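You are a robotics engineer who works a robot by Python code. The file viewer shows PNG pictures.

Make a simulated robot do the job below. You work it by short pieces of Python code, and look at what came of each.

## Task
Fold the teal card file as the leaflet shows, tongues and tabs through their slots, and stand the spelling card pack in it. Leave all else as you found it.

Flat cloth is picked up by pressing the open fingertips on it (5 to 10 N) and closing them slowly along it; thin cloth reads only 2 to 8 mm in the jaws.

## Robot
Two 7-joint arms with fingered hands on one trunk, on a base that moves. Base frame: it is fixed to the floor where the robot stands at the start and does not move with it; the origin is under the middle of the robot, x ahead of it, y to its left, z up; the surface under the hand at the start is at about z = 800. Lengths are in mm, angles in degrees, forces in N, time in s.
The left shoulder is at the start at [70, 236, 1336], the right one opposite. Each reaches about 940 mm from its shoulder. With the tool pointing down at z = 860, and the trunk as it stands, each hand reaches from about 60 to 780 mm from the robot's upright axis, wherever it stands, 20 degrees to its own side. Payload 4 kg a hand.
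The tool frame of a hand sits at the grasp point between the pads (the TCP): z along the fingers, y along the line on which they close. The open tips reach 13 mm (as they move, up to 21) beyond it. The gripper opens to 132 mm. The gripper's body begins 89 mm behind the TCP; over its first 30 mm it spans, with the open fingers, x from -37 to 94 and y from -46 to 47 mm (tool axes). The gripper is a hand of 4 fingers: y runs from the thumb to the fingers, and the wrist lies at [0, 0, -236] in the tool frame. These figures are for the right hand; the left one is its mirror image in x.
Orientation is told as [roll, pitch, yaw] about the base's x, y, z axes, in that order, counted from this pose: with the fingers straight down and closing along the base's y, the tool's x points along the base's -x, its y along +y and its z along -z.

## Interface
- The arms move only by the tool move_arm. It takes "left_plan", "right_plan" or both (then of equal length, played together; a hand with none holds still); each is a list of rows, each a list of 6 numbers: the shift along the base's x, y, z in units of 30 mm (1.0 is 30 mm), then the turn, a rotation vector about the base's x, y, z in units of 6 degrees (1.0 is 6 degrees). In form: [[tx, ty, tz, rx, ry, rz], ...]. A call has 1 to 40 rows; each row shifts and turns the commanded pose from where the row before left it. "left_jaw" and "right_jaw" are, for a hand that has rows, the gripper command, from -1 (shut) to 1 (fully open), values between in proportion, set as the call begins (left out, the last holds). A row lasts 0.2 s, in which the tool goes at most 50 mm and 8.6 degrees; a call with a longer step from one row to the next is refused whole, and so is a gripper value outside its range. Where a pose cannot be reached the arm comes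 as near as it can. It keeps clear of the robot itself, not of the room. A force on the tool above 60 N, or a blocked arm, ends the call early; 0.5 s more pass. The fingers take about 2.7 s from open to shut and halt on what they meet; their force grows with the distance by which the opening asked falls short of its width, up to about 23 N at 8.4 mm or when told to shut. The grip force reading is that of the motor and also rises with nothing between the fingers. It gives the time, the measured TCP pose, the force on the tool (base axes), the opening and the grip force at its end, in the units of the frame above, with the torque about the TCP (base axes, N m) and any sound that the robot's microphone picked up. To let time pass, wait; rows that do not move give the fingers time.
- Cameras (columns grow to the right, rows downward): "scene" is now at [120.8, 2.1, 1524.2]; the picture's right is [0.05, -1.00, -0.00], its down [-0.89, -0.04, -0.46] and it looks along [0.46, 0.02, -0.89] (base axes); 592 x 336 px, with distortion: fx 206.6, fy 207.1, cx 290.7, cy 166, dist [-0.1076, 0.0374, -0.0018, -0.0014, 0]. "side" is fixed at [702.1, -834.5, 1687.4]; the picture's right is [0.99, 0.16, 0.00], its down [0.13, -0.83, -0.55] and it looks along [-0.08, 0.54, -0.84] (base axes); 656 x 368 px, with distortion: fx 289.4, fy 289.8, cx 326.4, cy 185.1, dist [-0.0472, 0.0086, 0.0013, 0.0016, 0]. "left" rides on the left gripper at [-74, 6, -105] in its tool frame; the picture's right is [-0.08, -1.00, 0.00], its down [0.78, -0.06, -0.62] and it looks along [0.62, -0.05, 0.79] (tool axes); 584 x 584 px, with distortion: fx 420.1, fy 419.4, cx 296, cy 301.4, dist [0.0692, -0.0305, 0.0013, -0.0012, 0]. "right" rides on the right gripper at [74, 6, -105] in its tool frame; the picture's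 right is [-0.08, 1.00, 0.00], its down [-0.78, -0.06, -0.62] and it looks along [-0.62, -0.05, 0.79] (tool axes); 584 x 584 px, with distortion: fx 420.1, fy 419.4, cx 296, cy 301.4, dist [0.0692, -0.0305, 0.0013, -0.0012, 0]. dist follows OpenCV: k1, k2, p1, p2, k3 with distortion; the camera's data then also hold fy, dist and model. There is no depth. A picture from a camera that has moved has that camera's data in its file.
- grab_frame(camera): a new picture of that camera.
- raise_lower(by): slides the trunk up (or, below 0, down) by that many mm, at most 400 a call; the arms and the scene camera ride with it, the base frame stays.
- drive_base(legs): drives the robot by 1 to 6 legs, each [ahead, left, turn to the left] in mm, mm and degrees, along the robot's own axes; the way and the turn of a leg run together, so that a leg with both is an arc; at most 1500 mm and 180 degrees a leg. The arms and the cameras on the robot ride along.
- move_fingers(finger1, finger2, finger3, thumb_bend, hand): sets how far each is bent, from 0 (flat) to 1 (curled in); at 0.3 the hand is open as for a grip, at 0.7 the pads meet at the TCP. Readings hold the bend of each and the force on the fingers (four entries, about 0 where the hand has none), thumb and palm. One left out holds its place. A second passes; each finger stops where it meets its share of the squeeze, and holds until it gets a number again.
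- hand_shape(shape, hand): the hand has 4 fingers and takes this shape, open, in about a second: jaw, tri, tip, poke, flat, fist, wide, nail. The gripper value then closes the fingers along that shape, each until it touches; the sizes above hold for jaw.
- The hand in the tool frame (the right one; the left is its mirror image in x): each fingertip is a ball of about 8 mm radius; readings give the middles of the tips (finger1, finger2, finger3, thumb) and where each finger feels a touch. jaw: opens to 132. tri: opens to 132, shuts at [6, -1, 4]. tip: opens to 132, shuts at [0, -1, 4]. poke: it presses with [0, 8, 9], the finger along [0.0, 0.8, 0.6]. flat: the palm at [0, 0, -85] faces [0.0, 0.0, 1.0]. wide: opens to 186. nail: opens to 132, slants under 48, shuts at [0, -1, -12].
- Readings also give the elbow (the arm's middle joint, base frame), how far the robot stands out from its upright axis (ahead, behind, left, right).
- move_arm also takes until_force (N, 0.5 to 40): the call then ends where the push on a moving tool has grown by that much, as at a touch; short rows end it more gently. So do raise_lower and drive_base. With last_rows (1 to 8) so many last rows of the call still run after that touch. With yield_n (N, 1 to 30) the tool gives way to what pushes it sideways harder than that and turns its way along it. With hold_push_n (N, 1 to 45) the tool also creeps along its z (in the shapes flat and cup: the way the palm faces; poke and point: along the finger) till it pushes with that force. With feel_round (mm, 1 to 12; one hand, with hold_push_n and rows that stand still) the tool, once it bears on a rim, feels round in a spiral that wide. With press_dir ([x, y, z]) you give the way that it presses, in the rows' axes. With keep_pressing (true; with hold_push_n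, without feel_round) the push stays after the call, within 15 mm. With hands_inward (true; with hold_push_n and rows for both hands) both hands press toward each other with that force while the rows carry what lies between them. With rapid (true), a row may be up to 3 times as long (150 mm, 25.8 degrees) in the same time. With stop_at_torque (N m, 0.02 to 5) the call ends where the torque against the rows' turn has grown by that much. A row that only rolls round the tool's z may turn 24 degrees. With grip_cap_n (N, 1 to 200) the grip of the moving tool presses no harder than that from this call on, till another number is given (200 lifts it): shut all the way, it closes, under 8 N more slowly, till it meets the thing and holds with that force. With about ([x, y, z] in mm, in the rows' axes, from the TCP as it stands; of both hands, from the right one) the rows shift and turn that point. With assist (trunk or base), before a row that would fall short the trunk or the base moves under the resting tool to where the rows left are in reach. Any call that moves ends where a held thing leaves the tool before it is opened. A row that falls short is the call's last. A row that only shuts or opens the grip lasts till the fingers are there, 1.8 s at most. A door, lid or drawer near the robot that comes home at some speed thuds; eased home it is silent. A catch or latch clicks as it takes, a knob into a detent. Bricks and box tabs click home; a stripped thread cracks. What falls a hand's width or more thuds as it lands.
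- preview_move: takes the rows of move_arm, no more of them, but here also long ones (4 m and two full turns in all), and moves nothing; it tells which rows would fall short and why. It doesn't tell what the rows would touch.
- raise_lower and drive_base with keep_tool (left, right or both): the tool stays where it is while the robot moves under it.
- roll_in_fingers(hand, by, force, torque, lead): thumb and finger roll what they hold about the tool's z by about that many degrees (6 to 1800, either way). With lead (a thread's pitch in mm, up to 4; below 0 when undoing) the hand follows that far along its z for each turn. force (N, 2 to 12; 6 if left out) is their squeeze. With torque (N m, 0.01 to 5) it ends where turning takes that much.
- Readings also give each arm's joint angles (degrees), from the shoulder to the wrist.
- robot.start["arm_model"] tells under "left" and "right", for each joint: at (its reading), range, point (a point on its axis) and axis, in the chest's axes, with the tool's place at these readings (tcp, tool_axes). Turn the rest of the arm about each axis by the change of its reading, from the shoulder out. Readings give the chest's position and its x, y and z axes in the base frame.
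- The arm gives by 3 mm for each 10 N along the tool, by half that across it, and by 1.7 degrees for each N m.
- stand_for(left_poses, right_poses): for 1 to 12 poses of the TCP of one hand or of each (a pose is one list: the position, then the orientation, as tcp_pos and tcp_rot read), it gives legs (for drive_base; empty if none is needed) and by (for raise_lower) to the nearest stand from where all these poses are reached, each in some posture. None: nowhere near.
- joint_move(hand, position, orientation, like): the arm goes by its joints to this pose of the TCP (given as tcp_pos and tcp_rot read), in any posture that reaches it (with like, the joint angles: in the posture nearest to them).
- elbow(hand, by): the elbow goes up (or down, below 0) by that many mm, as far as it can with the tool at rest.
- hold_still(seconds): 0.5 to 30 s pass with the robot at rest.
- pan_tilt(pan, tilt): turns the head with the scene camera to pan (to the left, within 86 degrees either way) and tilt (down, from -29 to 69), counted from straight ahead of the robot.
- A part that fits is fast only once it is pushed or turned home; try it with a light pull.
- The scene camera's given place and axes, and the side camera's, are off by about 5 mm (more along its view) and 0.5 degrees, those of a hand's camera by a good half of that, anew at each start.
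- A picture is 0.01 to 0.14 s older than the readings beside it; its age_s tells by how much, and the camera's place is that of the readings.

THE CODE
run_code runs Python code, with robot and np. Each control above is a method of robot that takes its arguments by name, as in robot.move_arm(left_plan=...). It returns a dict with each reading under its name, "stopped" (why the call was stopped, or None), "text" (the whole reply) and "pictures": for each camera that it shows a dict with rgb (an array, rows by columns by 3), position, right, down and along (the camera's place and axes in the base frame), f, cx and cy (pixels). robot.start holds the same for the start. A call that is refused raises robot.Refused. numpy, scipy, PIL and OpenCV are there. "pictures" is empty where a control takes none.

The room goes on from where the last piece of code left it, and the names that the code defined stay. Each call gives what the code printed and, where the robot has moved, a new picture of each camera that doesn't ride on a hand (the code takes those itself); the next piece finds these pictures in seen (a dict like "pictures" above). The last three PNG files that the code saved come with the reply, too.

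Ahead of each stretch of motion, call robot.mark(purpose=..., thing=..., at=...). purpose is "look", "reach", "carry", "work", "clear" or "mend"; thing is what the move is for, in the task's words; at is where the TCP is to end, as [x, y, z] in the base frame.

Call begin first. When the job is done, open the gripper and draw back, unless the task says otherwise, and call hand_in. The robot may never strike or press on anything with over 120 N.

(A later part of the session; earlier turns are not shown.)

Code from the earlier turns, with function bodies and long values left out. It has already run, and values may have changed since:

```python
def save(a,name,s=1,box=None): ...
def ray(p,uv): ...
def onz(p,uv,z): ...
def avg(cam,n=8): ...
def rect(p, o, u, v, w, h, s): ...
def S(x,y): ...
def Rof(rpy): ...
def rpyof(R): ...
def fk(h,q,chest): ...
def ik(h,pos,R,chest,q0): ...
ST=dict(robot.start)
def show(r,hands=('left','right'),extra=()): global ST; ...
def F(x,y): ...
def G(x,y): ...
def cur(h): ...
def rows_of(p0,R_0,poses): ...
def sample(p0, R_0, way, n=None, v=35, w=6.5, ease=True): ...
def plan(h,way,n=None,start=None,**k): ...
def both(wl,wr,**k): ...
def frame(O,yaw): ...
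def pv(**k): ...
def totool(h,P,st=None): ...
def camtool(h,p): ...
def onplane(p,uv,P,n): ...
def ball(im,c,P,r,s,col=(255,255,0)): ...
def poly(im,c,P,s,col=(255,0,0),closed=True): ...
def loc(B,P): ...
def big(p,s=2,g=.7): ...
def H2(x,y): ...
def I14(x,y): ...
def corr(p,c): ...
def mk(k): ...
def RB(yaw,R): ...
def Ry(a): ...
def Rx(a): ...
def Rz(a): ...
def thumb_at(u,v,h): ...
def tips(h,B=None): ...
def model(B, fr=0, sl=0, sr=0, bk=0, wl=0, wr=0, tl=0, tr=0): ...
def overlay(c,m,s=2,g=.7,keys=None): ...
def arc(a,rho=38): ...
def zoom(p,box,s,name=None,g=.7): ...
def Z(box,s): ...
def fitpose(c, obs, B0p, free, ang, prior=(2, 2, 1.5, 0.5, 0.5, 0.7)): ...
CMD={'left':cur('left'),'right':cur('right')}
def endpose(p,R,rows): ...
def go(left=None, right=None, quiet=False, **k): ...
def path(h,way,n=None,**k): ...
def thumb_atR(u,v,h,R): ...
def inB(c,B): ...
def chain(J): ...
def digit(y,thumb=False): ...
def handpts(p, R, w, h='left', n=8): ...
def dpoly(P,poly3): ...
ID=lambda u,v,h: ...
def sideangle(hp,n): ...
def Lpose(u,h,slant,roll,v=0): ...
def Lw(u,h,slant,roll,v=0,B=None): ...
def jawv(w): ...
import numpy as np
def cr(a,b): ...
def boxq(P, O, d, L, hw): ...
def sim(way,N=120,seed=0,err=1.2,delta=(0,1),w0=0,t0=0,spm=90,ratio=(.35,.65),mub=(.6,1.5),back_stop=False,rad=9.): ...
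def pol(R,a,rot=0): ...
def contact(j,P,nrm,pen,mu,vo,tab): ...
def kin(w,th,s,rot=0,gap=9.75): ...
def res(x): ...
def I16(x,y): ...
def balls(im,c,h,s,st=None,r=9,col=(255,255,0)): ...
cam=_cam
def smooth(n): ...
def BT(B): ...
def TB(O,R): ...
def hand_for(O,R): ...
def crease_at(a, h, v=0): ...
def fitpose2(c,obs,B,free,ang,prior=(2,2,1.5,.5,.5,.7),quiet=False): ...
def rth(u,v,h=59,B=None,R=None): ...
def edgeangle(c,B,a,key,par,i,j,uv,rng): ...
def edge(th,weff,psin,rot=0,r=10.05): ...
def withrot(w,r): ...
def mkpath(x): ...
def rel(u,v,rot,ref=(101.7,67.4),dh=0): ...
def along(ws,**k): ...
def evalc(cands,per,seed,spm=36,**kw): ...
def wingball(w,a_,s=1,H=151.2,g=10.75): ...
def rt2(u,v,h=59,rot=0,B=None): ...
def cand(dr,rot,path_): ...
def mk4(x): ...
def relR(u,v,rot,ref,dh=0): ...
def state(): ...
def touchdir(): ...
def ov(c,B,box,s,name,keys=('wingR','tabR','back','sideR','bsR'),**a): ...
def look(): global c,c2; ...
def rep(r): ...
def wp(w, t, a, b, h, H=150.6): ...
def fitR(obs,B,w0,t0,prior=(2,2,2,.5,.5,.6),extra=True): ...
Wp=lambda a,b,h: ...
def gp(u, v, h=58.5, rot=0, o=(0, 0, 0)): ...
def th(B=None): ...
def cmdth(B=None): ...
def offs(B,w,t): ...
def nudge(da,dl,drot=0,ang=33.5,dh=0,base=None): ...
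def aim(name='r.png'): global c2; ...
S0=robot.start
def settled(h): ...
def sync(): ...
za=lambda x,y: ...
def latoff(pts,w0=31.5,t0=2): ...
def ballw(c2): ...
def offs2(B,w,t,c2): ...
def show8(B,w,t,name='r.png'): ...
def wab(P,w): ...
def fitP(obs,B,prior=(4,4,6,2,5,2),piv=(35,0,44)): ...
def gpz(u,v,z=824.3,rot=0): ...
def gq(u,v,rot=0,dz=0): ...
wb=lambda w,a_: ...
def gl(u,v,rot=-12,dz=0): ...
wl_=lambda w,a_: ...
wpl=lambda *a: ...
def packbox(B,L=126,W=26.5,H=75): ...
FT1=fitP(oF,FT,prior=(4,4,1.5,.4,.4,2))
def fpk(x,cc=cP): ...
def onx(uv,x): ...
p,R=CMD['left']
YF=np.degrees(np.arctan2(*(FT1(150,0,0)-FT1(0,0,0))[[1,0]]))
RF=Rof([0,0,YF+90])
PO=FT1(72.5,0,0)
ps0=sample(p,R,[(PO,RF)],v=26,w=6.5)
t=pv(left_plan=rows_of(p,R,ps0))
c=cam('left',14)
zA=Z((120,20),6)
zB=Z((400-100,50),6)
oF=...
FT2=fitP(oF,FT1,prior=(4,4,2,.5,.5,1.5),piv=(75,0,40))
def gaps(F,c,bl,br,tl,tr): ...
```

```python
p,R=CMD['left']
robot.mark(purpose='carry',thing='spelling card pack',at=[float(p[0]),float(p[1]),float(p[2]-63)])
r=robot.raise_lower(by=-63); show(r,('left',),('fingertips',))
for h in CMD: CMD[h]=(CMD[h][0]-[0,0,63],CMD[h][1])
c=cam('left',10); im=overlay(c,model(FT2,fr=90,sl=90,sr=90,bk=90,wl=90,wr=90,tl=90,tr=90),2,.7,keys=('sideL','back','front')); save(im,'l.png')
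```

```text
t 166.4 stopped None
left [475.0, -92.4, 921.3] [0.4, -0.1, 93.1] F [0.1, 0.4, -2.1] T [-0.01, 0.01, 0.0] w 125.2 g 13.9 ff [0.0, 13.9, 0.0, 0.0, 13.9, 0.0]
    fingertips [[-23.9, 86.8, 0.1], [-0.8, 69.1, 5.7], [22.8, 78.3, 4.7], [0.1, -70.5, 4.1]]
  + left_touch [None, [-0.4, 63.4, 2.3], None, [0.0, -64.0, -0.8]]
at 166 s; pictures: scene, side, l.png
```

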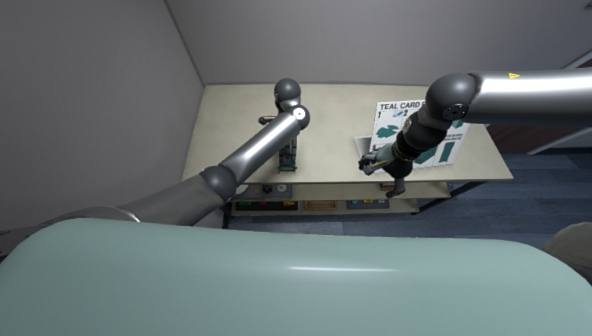

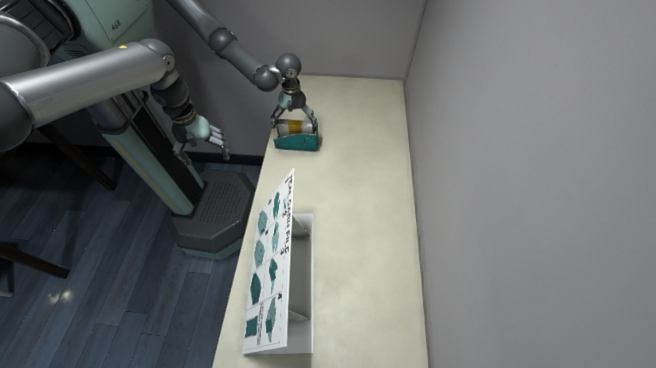

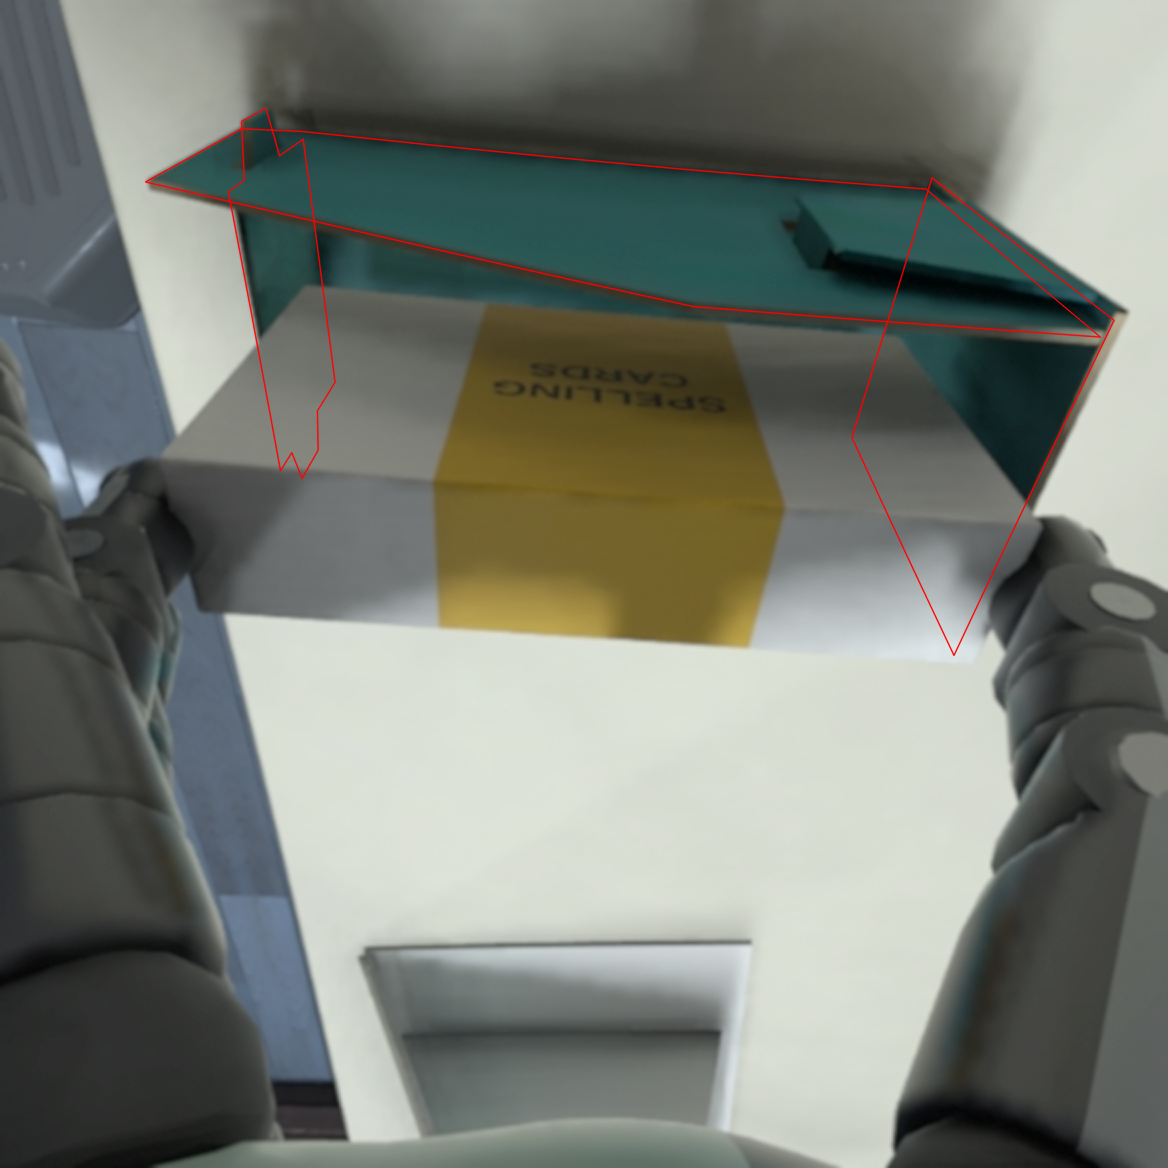

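```python
oF=[((-12.6,32.5,57.1),H2(148,185),c),((-12.6,33,5.1),H2(243,125),c),((0,40,38.6),H2(248,120),c),((0,30.4,51.6),H2(241,212),c),
    ((149.5,32.7,96.1),H2(1105,338),c),((150.6,34.8,96.5),H2(1120,313),c),((150.6,34.5,1),H2(935,174),c),((86.4,32.7,96.1),H2(697,307),c)]
FT3=fitP(oF,FT2,prior=(3,3,2,.5,.5,1),piv=(75,0,40)); print(FT3(0,0,0),FT3(150,0,0))
gaps(FT3,c,zA(200,739),zB(897,707),H2(158,459),H2(1041,525))
for h,nm,uv in ((51.6,'front top edge',[H2(242,214),H2(259,335)]),(96.5,'back top inner',[H2(1101,346),H2(1026,500)])):
    print(nm,loc(FT3,onz(c,uv,FT3(0,0,h)[2])).ravel())
```

```text
d [ 1.  -0.1 -0.4  0.6  0.   0.4] res [0.7 0.5 3.1 8.9 1.9 4.6 0.6 0.9]
[405.7 -95.7 801.7] [555.4 -86.5 802.1]
pack in tool [[-13.6  61.5  71.4]
 [-13.6 -64.1  71.1]
 [-13.6  61.4  -3.8]
 [-13.6 -63.7  -4.3]]
pack in file [[ 10.6  13.7  49.1]
 [136.2  12.8  48.1]
 [ 11.5  15.4 124.3]
 [136.5  14.5 123.5]]
thumb [143.2   0.7 115.4] tcp [ 72.7   1.3 120.2] cmd [ 69.8   1.2 119.1] yaw -0.41886429402844744
front top edge [ 0.8 27.1 50.9 -0.2  3.3 51.5]
back top inner [150.3  30.5  95.2 149.7   2.5  96. ]
at 166 s; pictures: none, as the robot has not moved
```

```python
p,R=CMD['left']; Uf=BT(FT3)[1][:,0]*[1,1,0]; Vf=BT(FT3)[1][:,1]*[1,1,0]
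ps=[(p-Uf*a-Vf*.1*a-[0,0,d],R) for a,d in ((3,.5),(6,2),(7.3,5),(7.3,10),(7.3,15),(7.3,20),(7.3,25),(7.3,30),(7.3,35),(7.3,39),(7.3,42),(7.3,44),(7.3,46),(7.3,47.5),(7.3,49))]
t=pv(left_plan=rows_of(p,R,ps)); print(t,ps[-1][0])
if t==['every row is in reach']:
    robot.mark(purpose='carry',thing='spelling card pack',at=[float(x) for x in ps[-3][0]])
    r=go(left=ps,until_force=3,quiet=True); print(ST['left_tcp_pos'],ST['left_contact_force'],ST['left_torque'],ST['left_finger forces'],ST['left_fingertips'],ST['left_gripper_width'])
    c=cam('left',10); im=overlay(c,model(FT3,fr=90,sl=90,sr=90,bk=90,wl=90,wr=90,tl=90,tr=90),2,.7,keys=('sideL',)); save(im,'l.png')
```

```text
['every row is in reach'] [467.9 -94.6 872. ]
t 170.0 stopped stopped in row 15 (left hand): the force on the tool changed by as much as was asked; the commanded pose now lies on the row's line, as far along as the tool got
  + left_touch [None, [0.0, 63.8, 1.7], None, [0.0, -63.5, -0.6]]
  + left joints allow a turn about the tool's z of [160.0, -30.0]
  + stopped in row 15 (left hand) the force on the tool changed by as much as was asked; the commanded pose now lies on the row's line, as far along as the tool got
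[467.6, -95.3, 876.6] [-0.1, 0.4, -0.8] [0.01, -0.06, 0.03] [0.1, 14.4, 0.0, 0.0, 14.3, 0.0] [[-23.9, 86.8, 0.1], [0.2, 69.1, 6.3], [22.8, 78.3, 4.7], [0.4, -70.3, 3.5]] 124.6
at 170 s; pictures: scene, side, l.png
```

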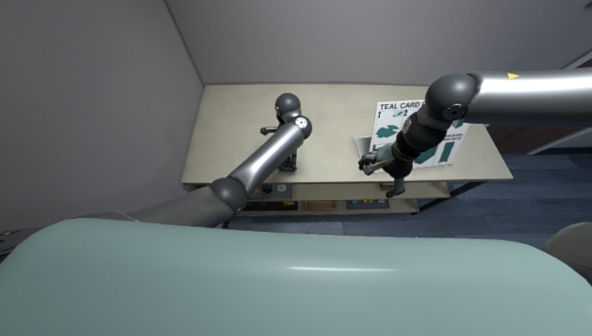

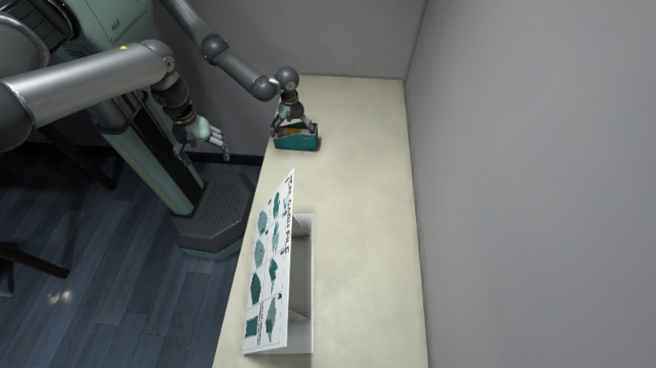

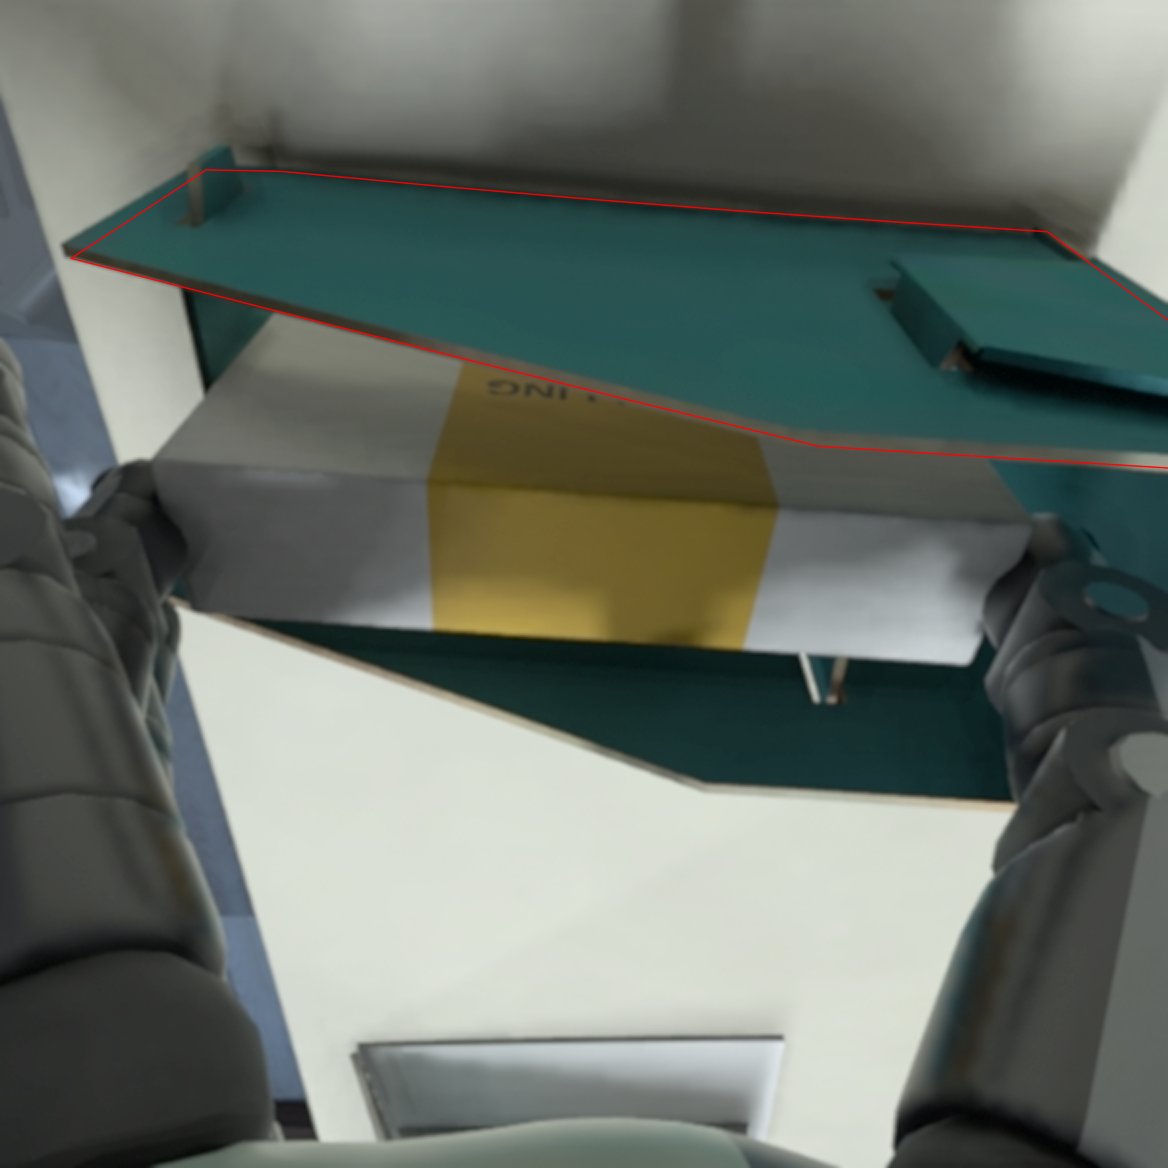

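```python
p,R=CMD['left']; print(p)
q0=p-Uf*1.5
ps=[(q0,R),(q0,R),(q0+[0,0,2],R),(q0+[0,0,7],R),(q0-Uf*1+[0,0,16],R),(q0-Uf*4+[0,0,30],R)]
wayO=[(q0-Uf*15+Vf*8+[0,0,48],R),(np.array([420,-20,945.]),Rof([0,-12,75])@np.eye(3)),(np.array([370,90,965.]),Ry(-22)@Rof([0,0,45]))]
wayO[1]=(wayO[1][0],Ry(-10)@Rof([0,0,75]))
ps+=sample(*ps[-1],wayO,v=28,w=6,ease=False); ps+=[ps[-1]]
t=pv(left_plan=rows_of(p,R,ps)); print(len(ps),t)
M3=model(FT3,fr=90,sl=90,sr=90,bk=90,wl=90,wr=90,tl=90,tr=90)
for P_,R_ in ps[4:]:
    hp=handpts(P_,R_,132); print(P_,round(min((dpoly(q_,M3[k])[0]-r_).min() for q_,r_ in hp for k in ('sideL','sideR','back')),1),round(min((q_[:,2]-r_).min() for q_,r_ in hp),1))
```

```text
[467.6 -95.3 876.6]
17 ['every row is in reach']
[465.1 -95.5 892.6] 6.0 878.8
[462.1 -95.6 906.6] 9.5 892.8
[448.8 -86.4 926.2] 25.1 911.8
[439.4 -70.5 933.9] 29.3 915.7
[431.4 -50.1 939.1] 35.3 917.1
[423.6 -28.7 943.2] 45.1 917.4
[415.   -9.  947.5] 56.6 918.6
[406.2  10.5 951.7] 69.6 920.2
[397.3  30.1 955.7] 84.4 921.7
[388.3  49.9 959.3] 100.3 923.2
[379.2  69.9 962.4] 116.7 924.6
[370.  90. 965.] 133.2 925.7
[370.  90. 965.] 133.2 925.7
at 170 s; pictures: scene, side
```

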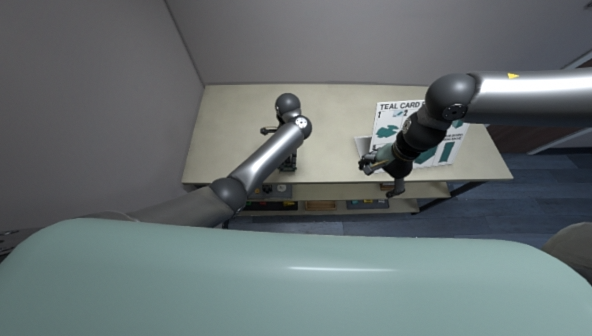

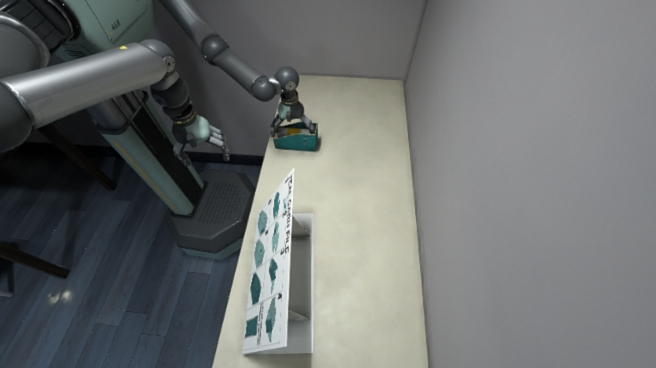

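```python
robot.mark(purpose='clear',thing='spelling card pack',at=[float(x) for x in ps[-1][0]])
r=go(left=ps[:3],left_jaw=jawv(131),quiet=True); print(ST['left_tcp_pos'],ST['left_contact_force'],ST['left_finger forces'],ST['left_fingertips'],ST['left_gripper_width'],r.get('heard'))
if max(ST['left_finger forces'])<2.5:
    r=go(left=ps[3:7],quiet=True); print(ST['left_tcp_pos'],ST['left_contact_force'],r.get('heard'))
c=cam('left',8); save(big(c,2,.6),'l.png')
```

```text
t 171.1 stopped None
  + left joints allow a turn about the tool's z of [160.0, -30.0]
[467.2, -94.2, 878.1] [-0.2, -0.3, 0.0] [0.1, 0.2, 0.1, 0.0, 0.2, 0.0] [[-23.8, 88.0, 0.1], [0.4, 73.3, 6.3], [22.8, 78.3, 4.7], [0.5, -73.5, 5.4]] 132.0 None
t 172.5 stopped None
  + left joints allow a turn about the tool's z of [160.0, 0.0]
[449.3, -85.6, 922.3] [0.7, -0.9, -0.4] None
at 173 s; pictures: scene, side, l.png
```

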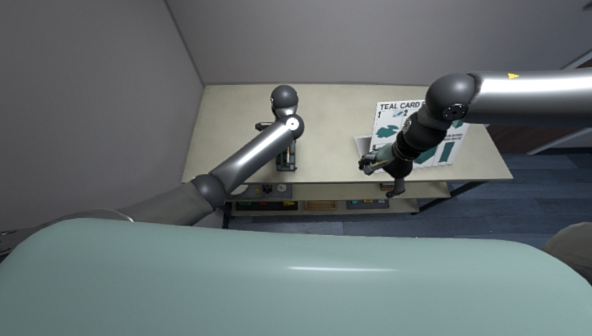

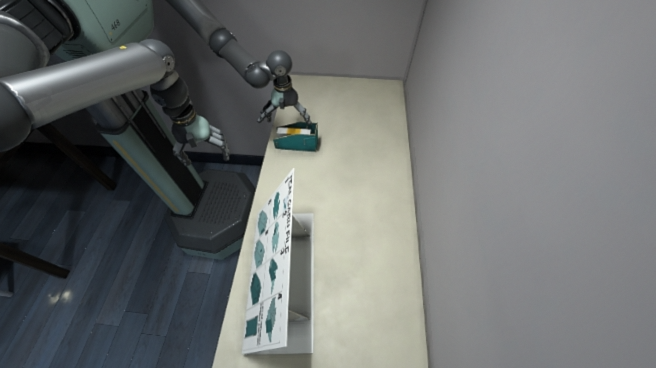

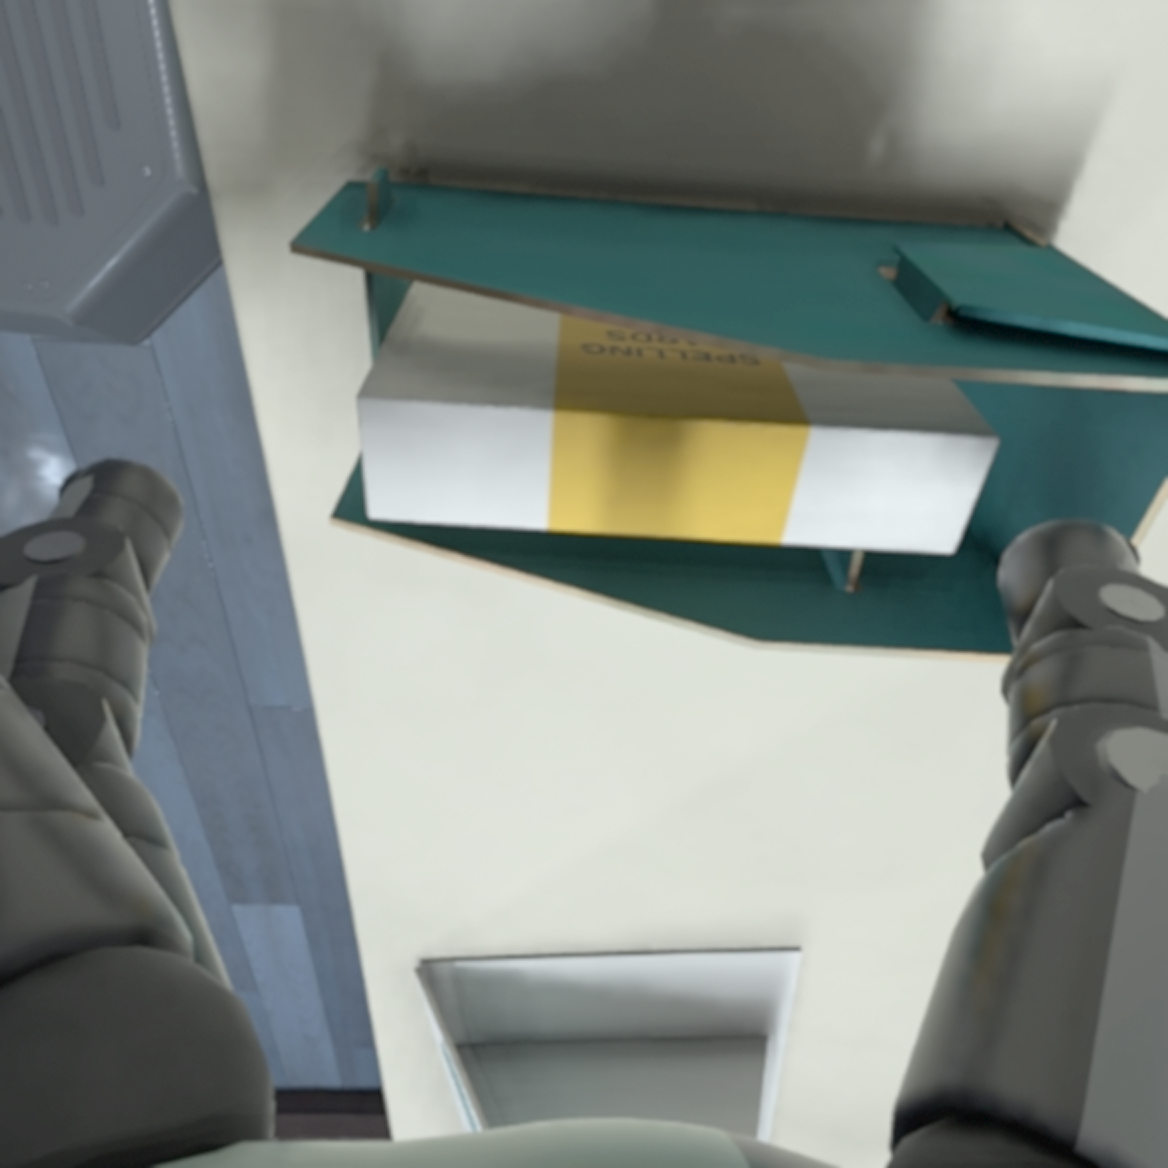

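```python
rest=ps[7:-1]; t=pv(left_plan=rows_of(*CMD['left'],rest)); print(t)
r=go(left=rest,left_jaw=1.,quiet=True); print(ST['left_tcp_pos'],ST['left_tcp_rot'],ST['left_gripper_width'],ST['right_gripper_width'],r.get('heard'))
sd=avg('side',16); zoom(sd,(262,110,332,165),14,'sd.png',.6)
sc=avg('scene',16); zoom(sc,(262,115,317,185),14,'sc.png',.7)
c=cam('left',6); c2=cam('right',6); save(np.hstack([c['rgb'],c2['rgb']]),'h.png')
```

```text
['every row is in reach']
t 175.4 stopped None
  + left joints allow a turn about the tool's z of [320.0, -60.0]
[369.1, 91.6, 963.9] [-15.9, -15.1, 47.2] 130.9 90.9 None
at 175 s; pictures: scene, side, sd.png, sc.png, h.png
```

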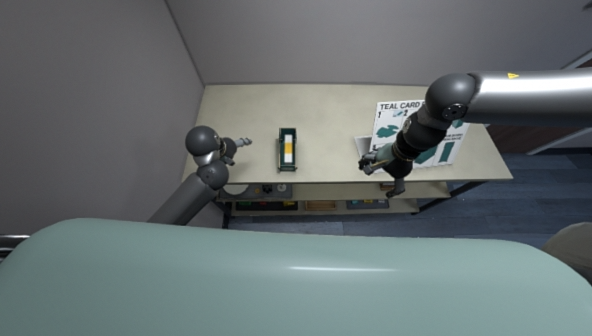

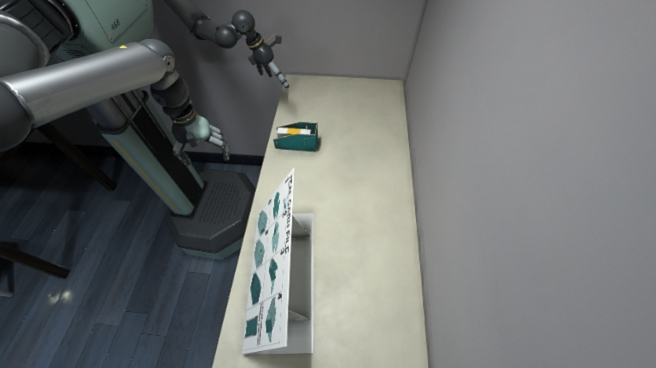

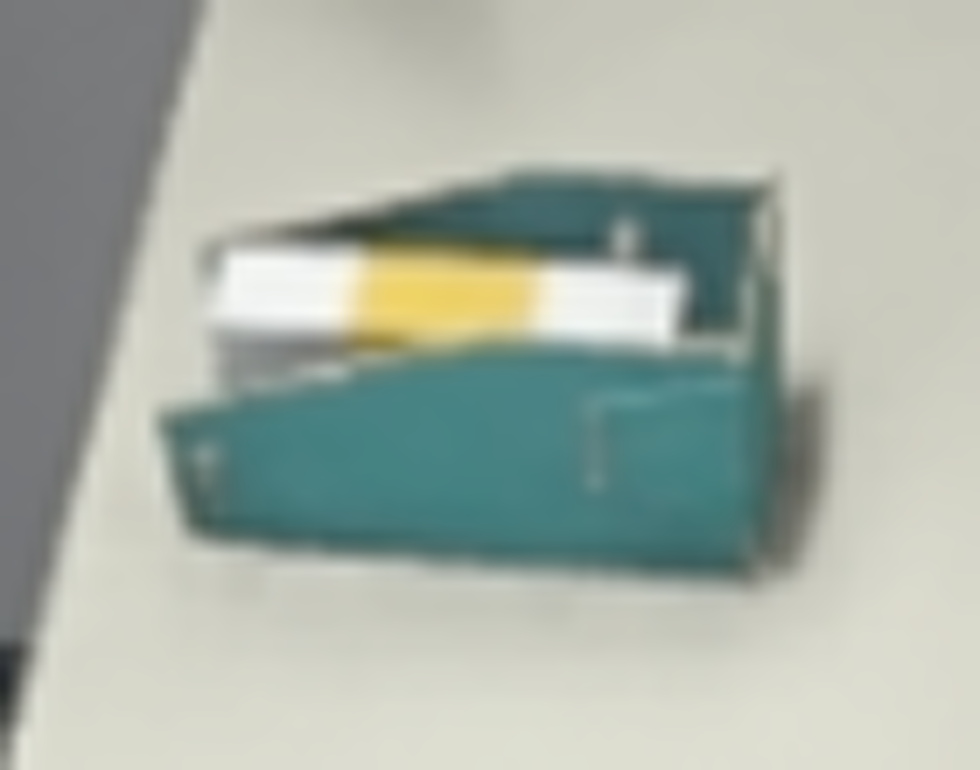

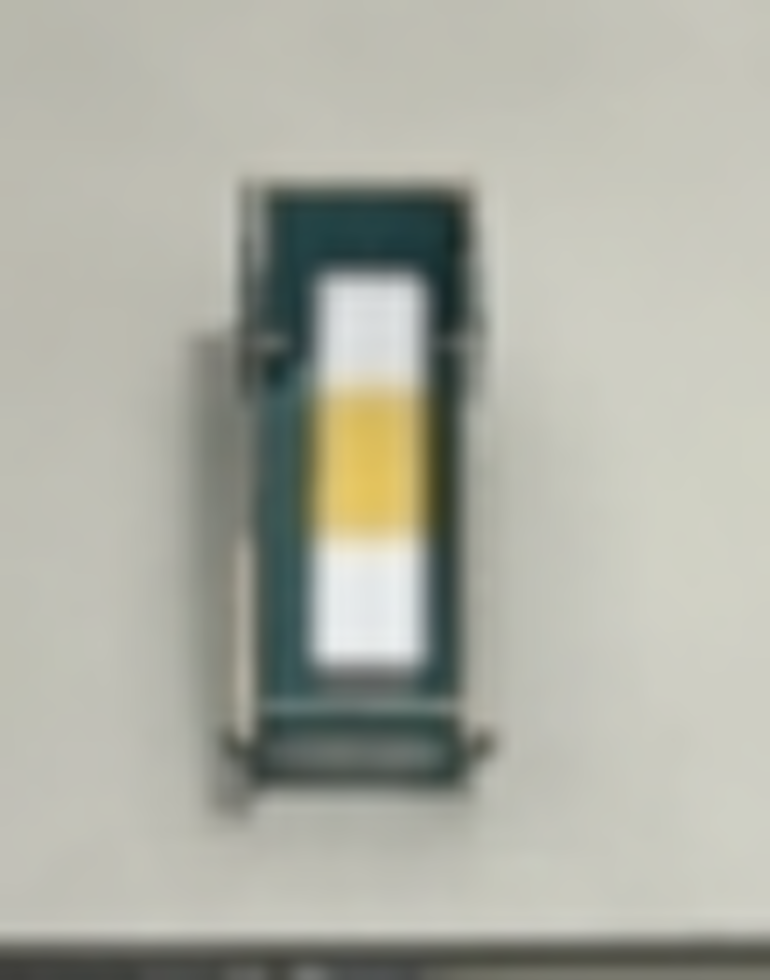

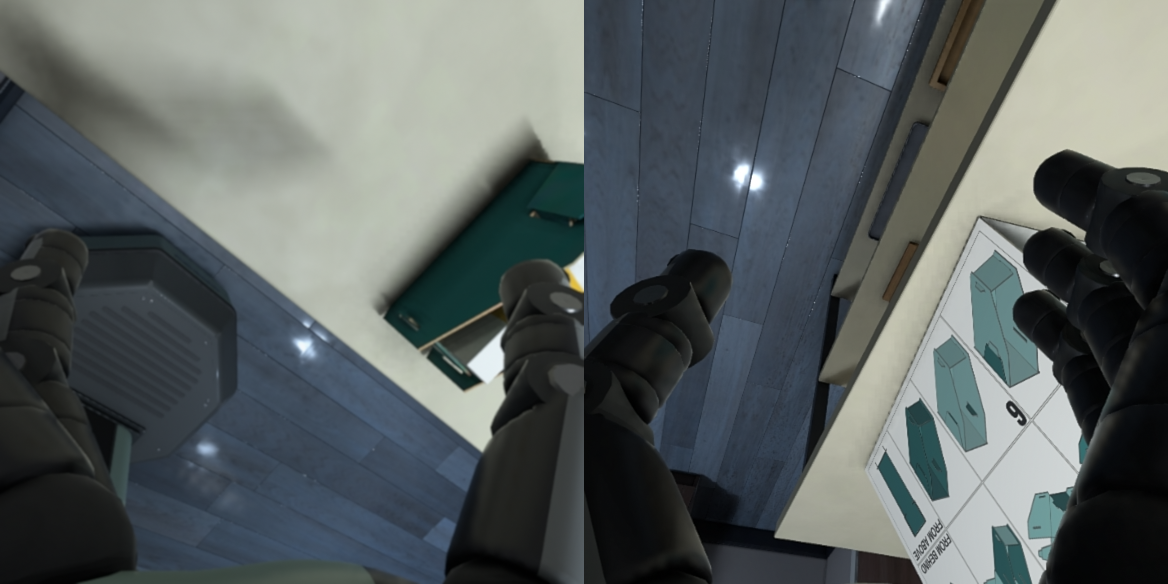

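```python
a=S0['pictures']['side']['rgb']; b=sd['rgb']
d=np.clip(np.abs(a.astype(int)-b)*3,0,255).astype(np.uint8)
save(np.vstack([np.hstack([a,b]),np.hstack([d,d*0])]),'d.png')
```

```text
at 175 s; pictures: d.png
```

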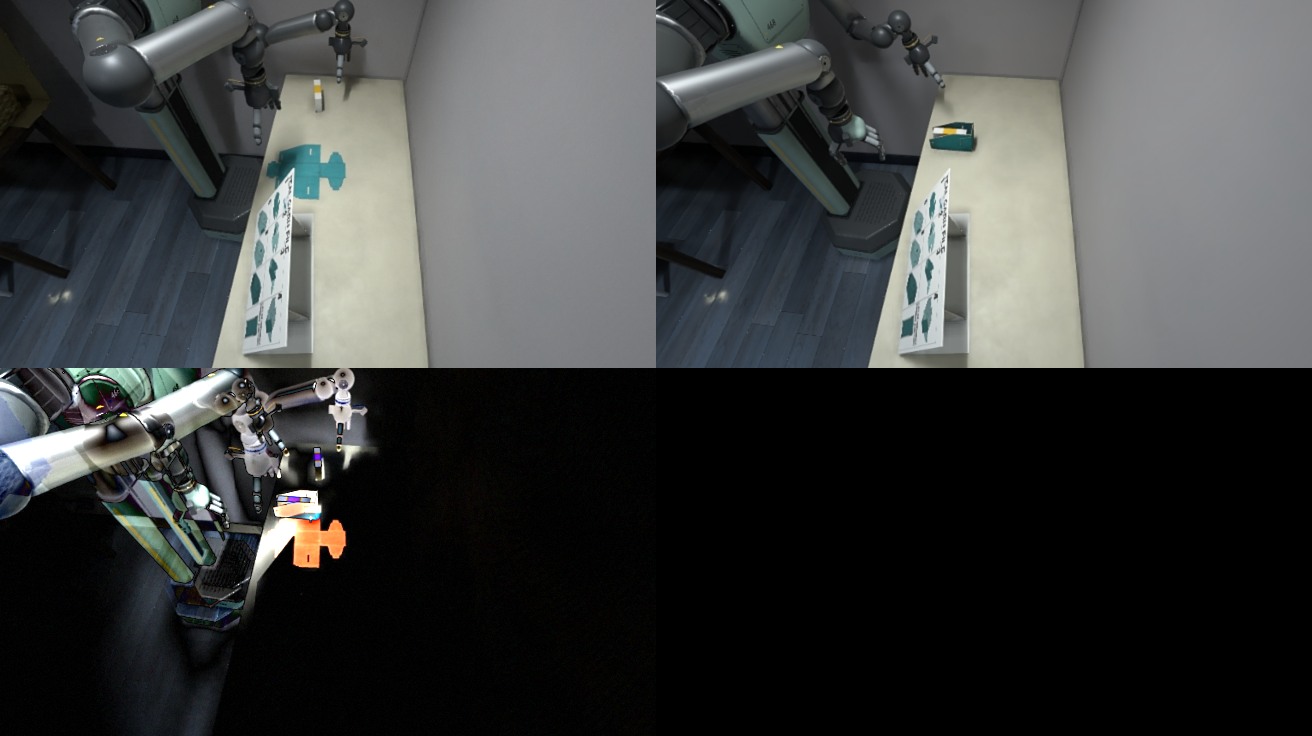

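Request:
hand_in()

```text
Handed in.
```

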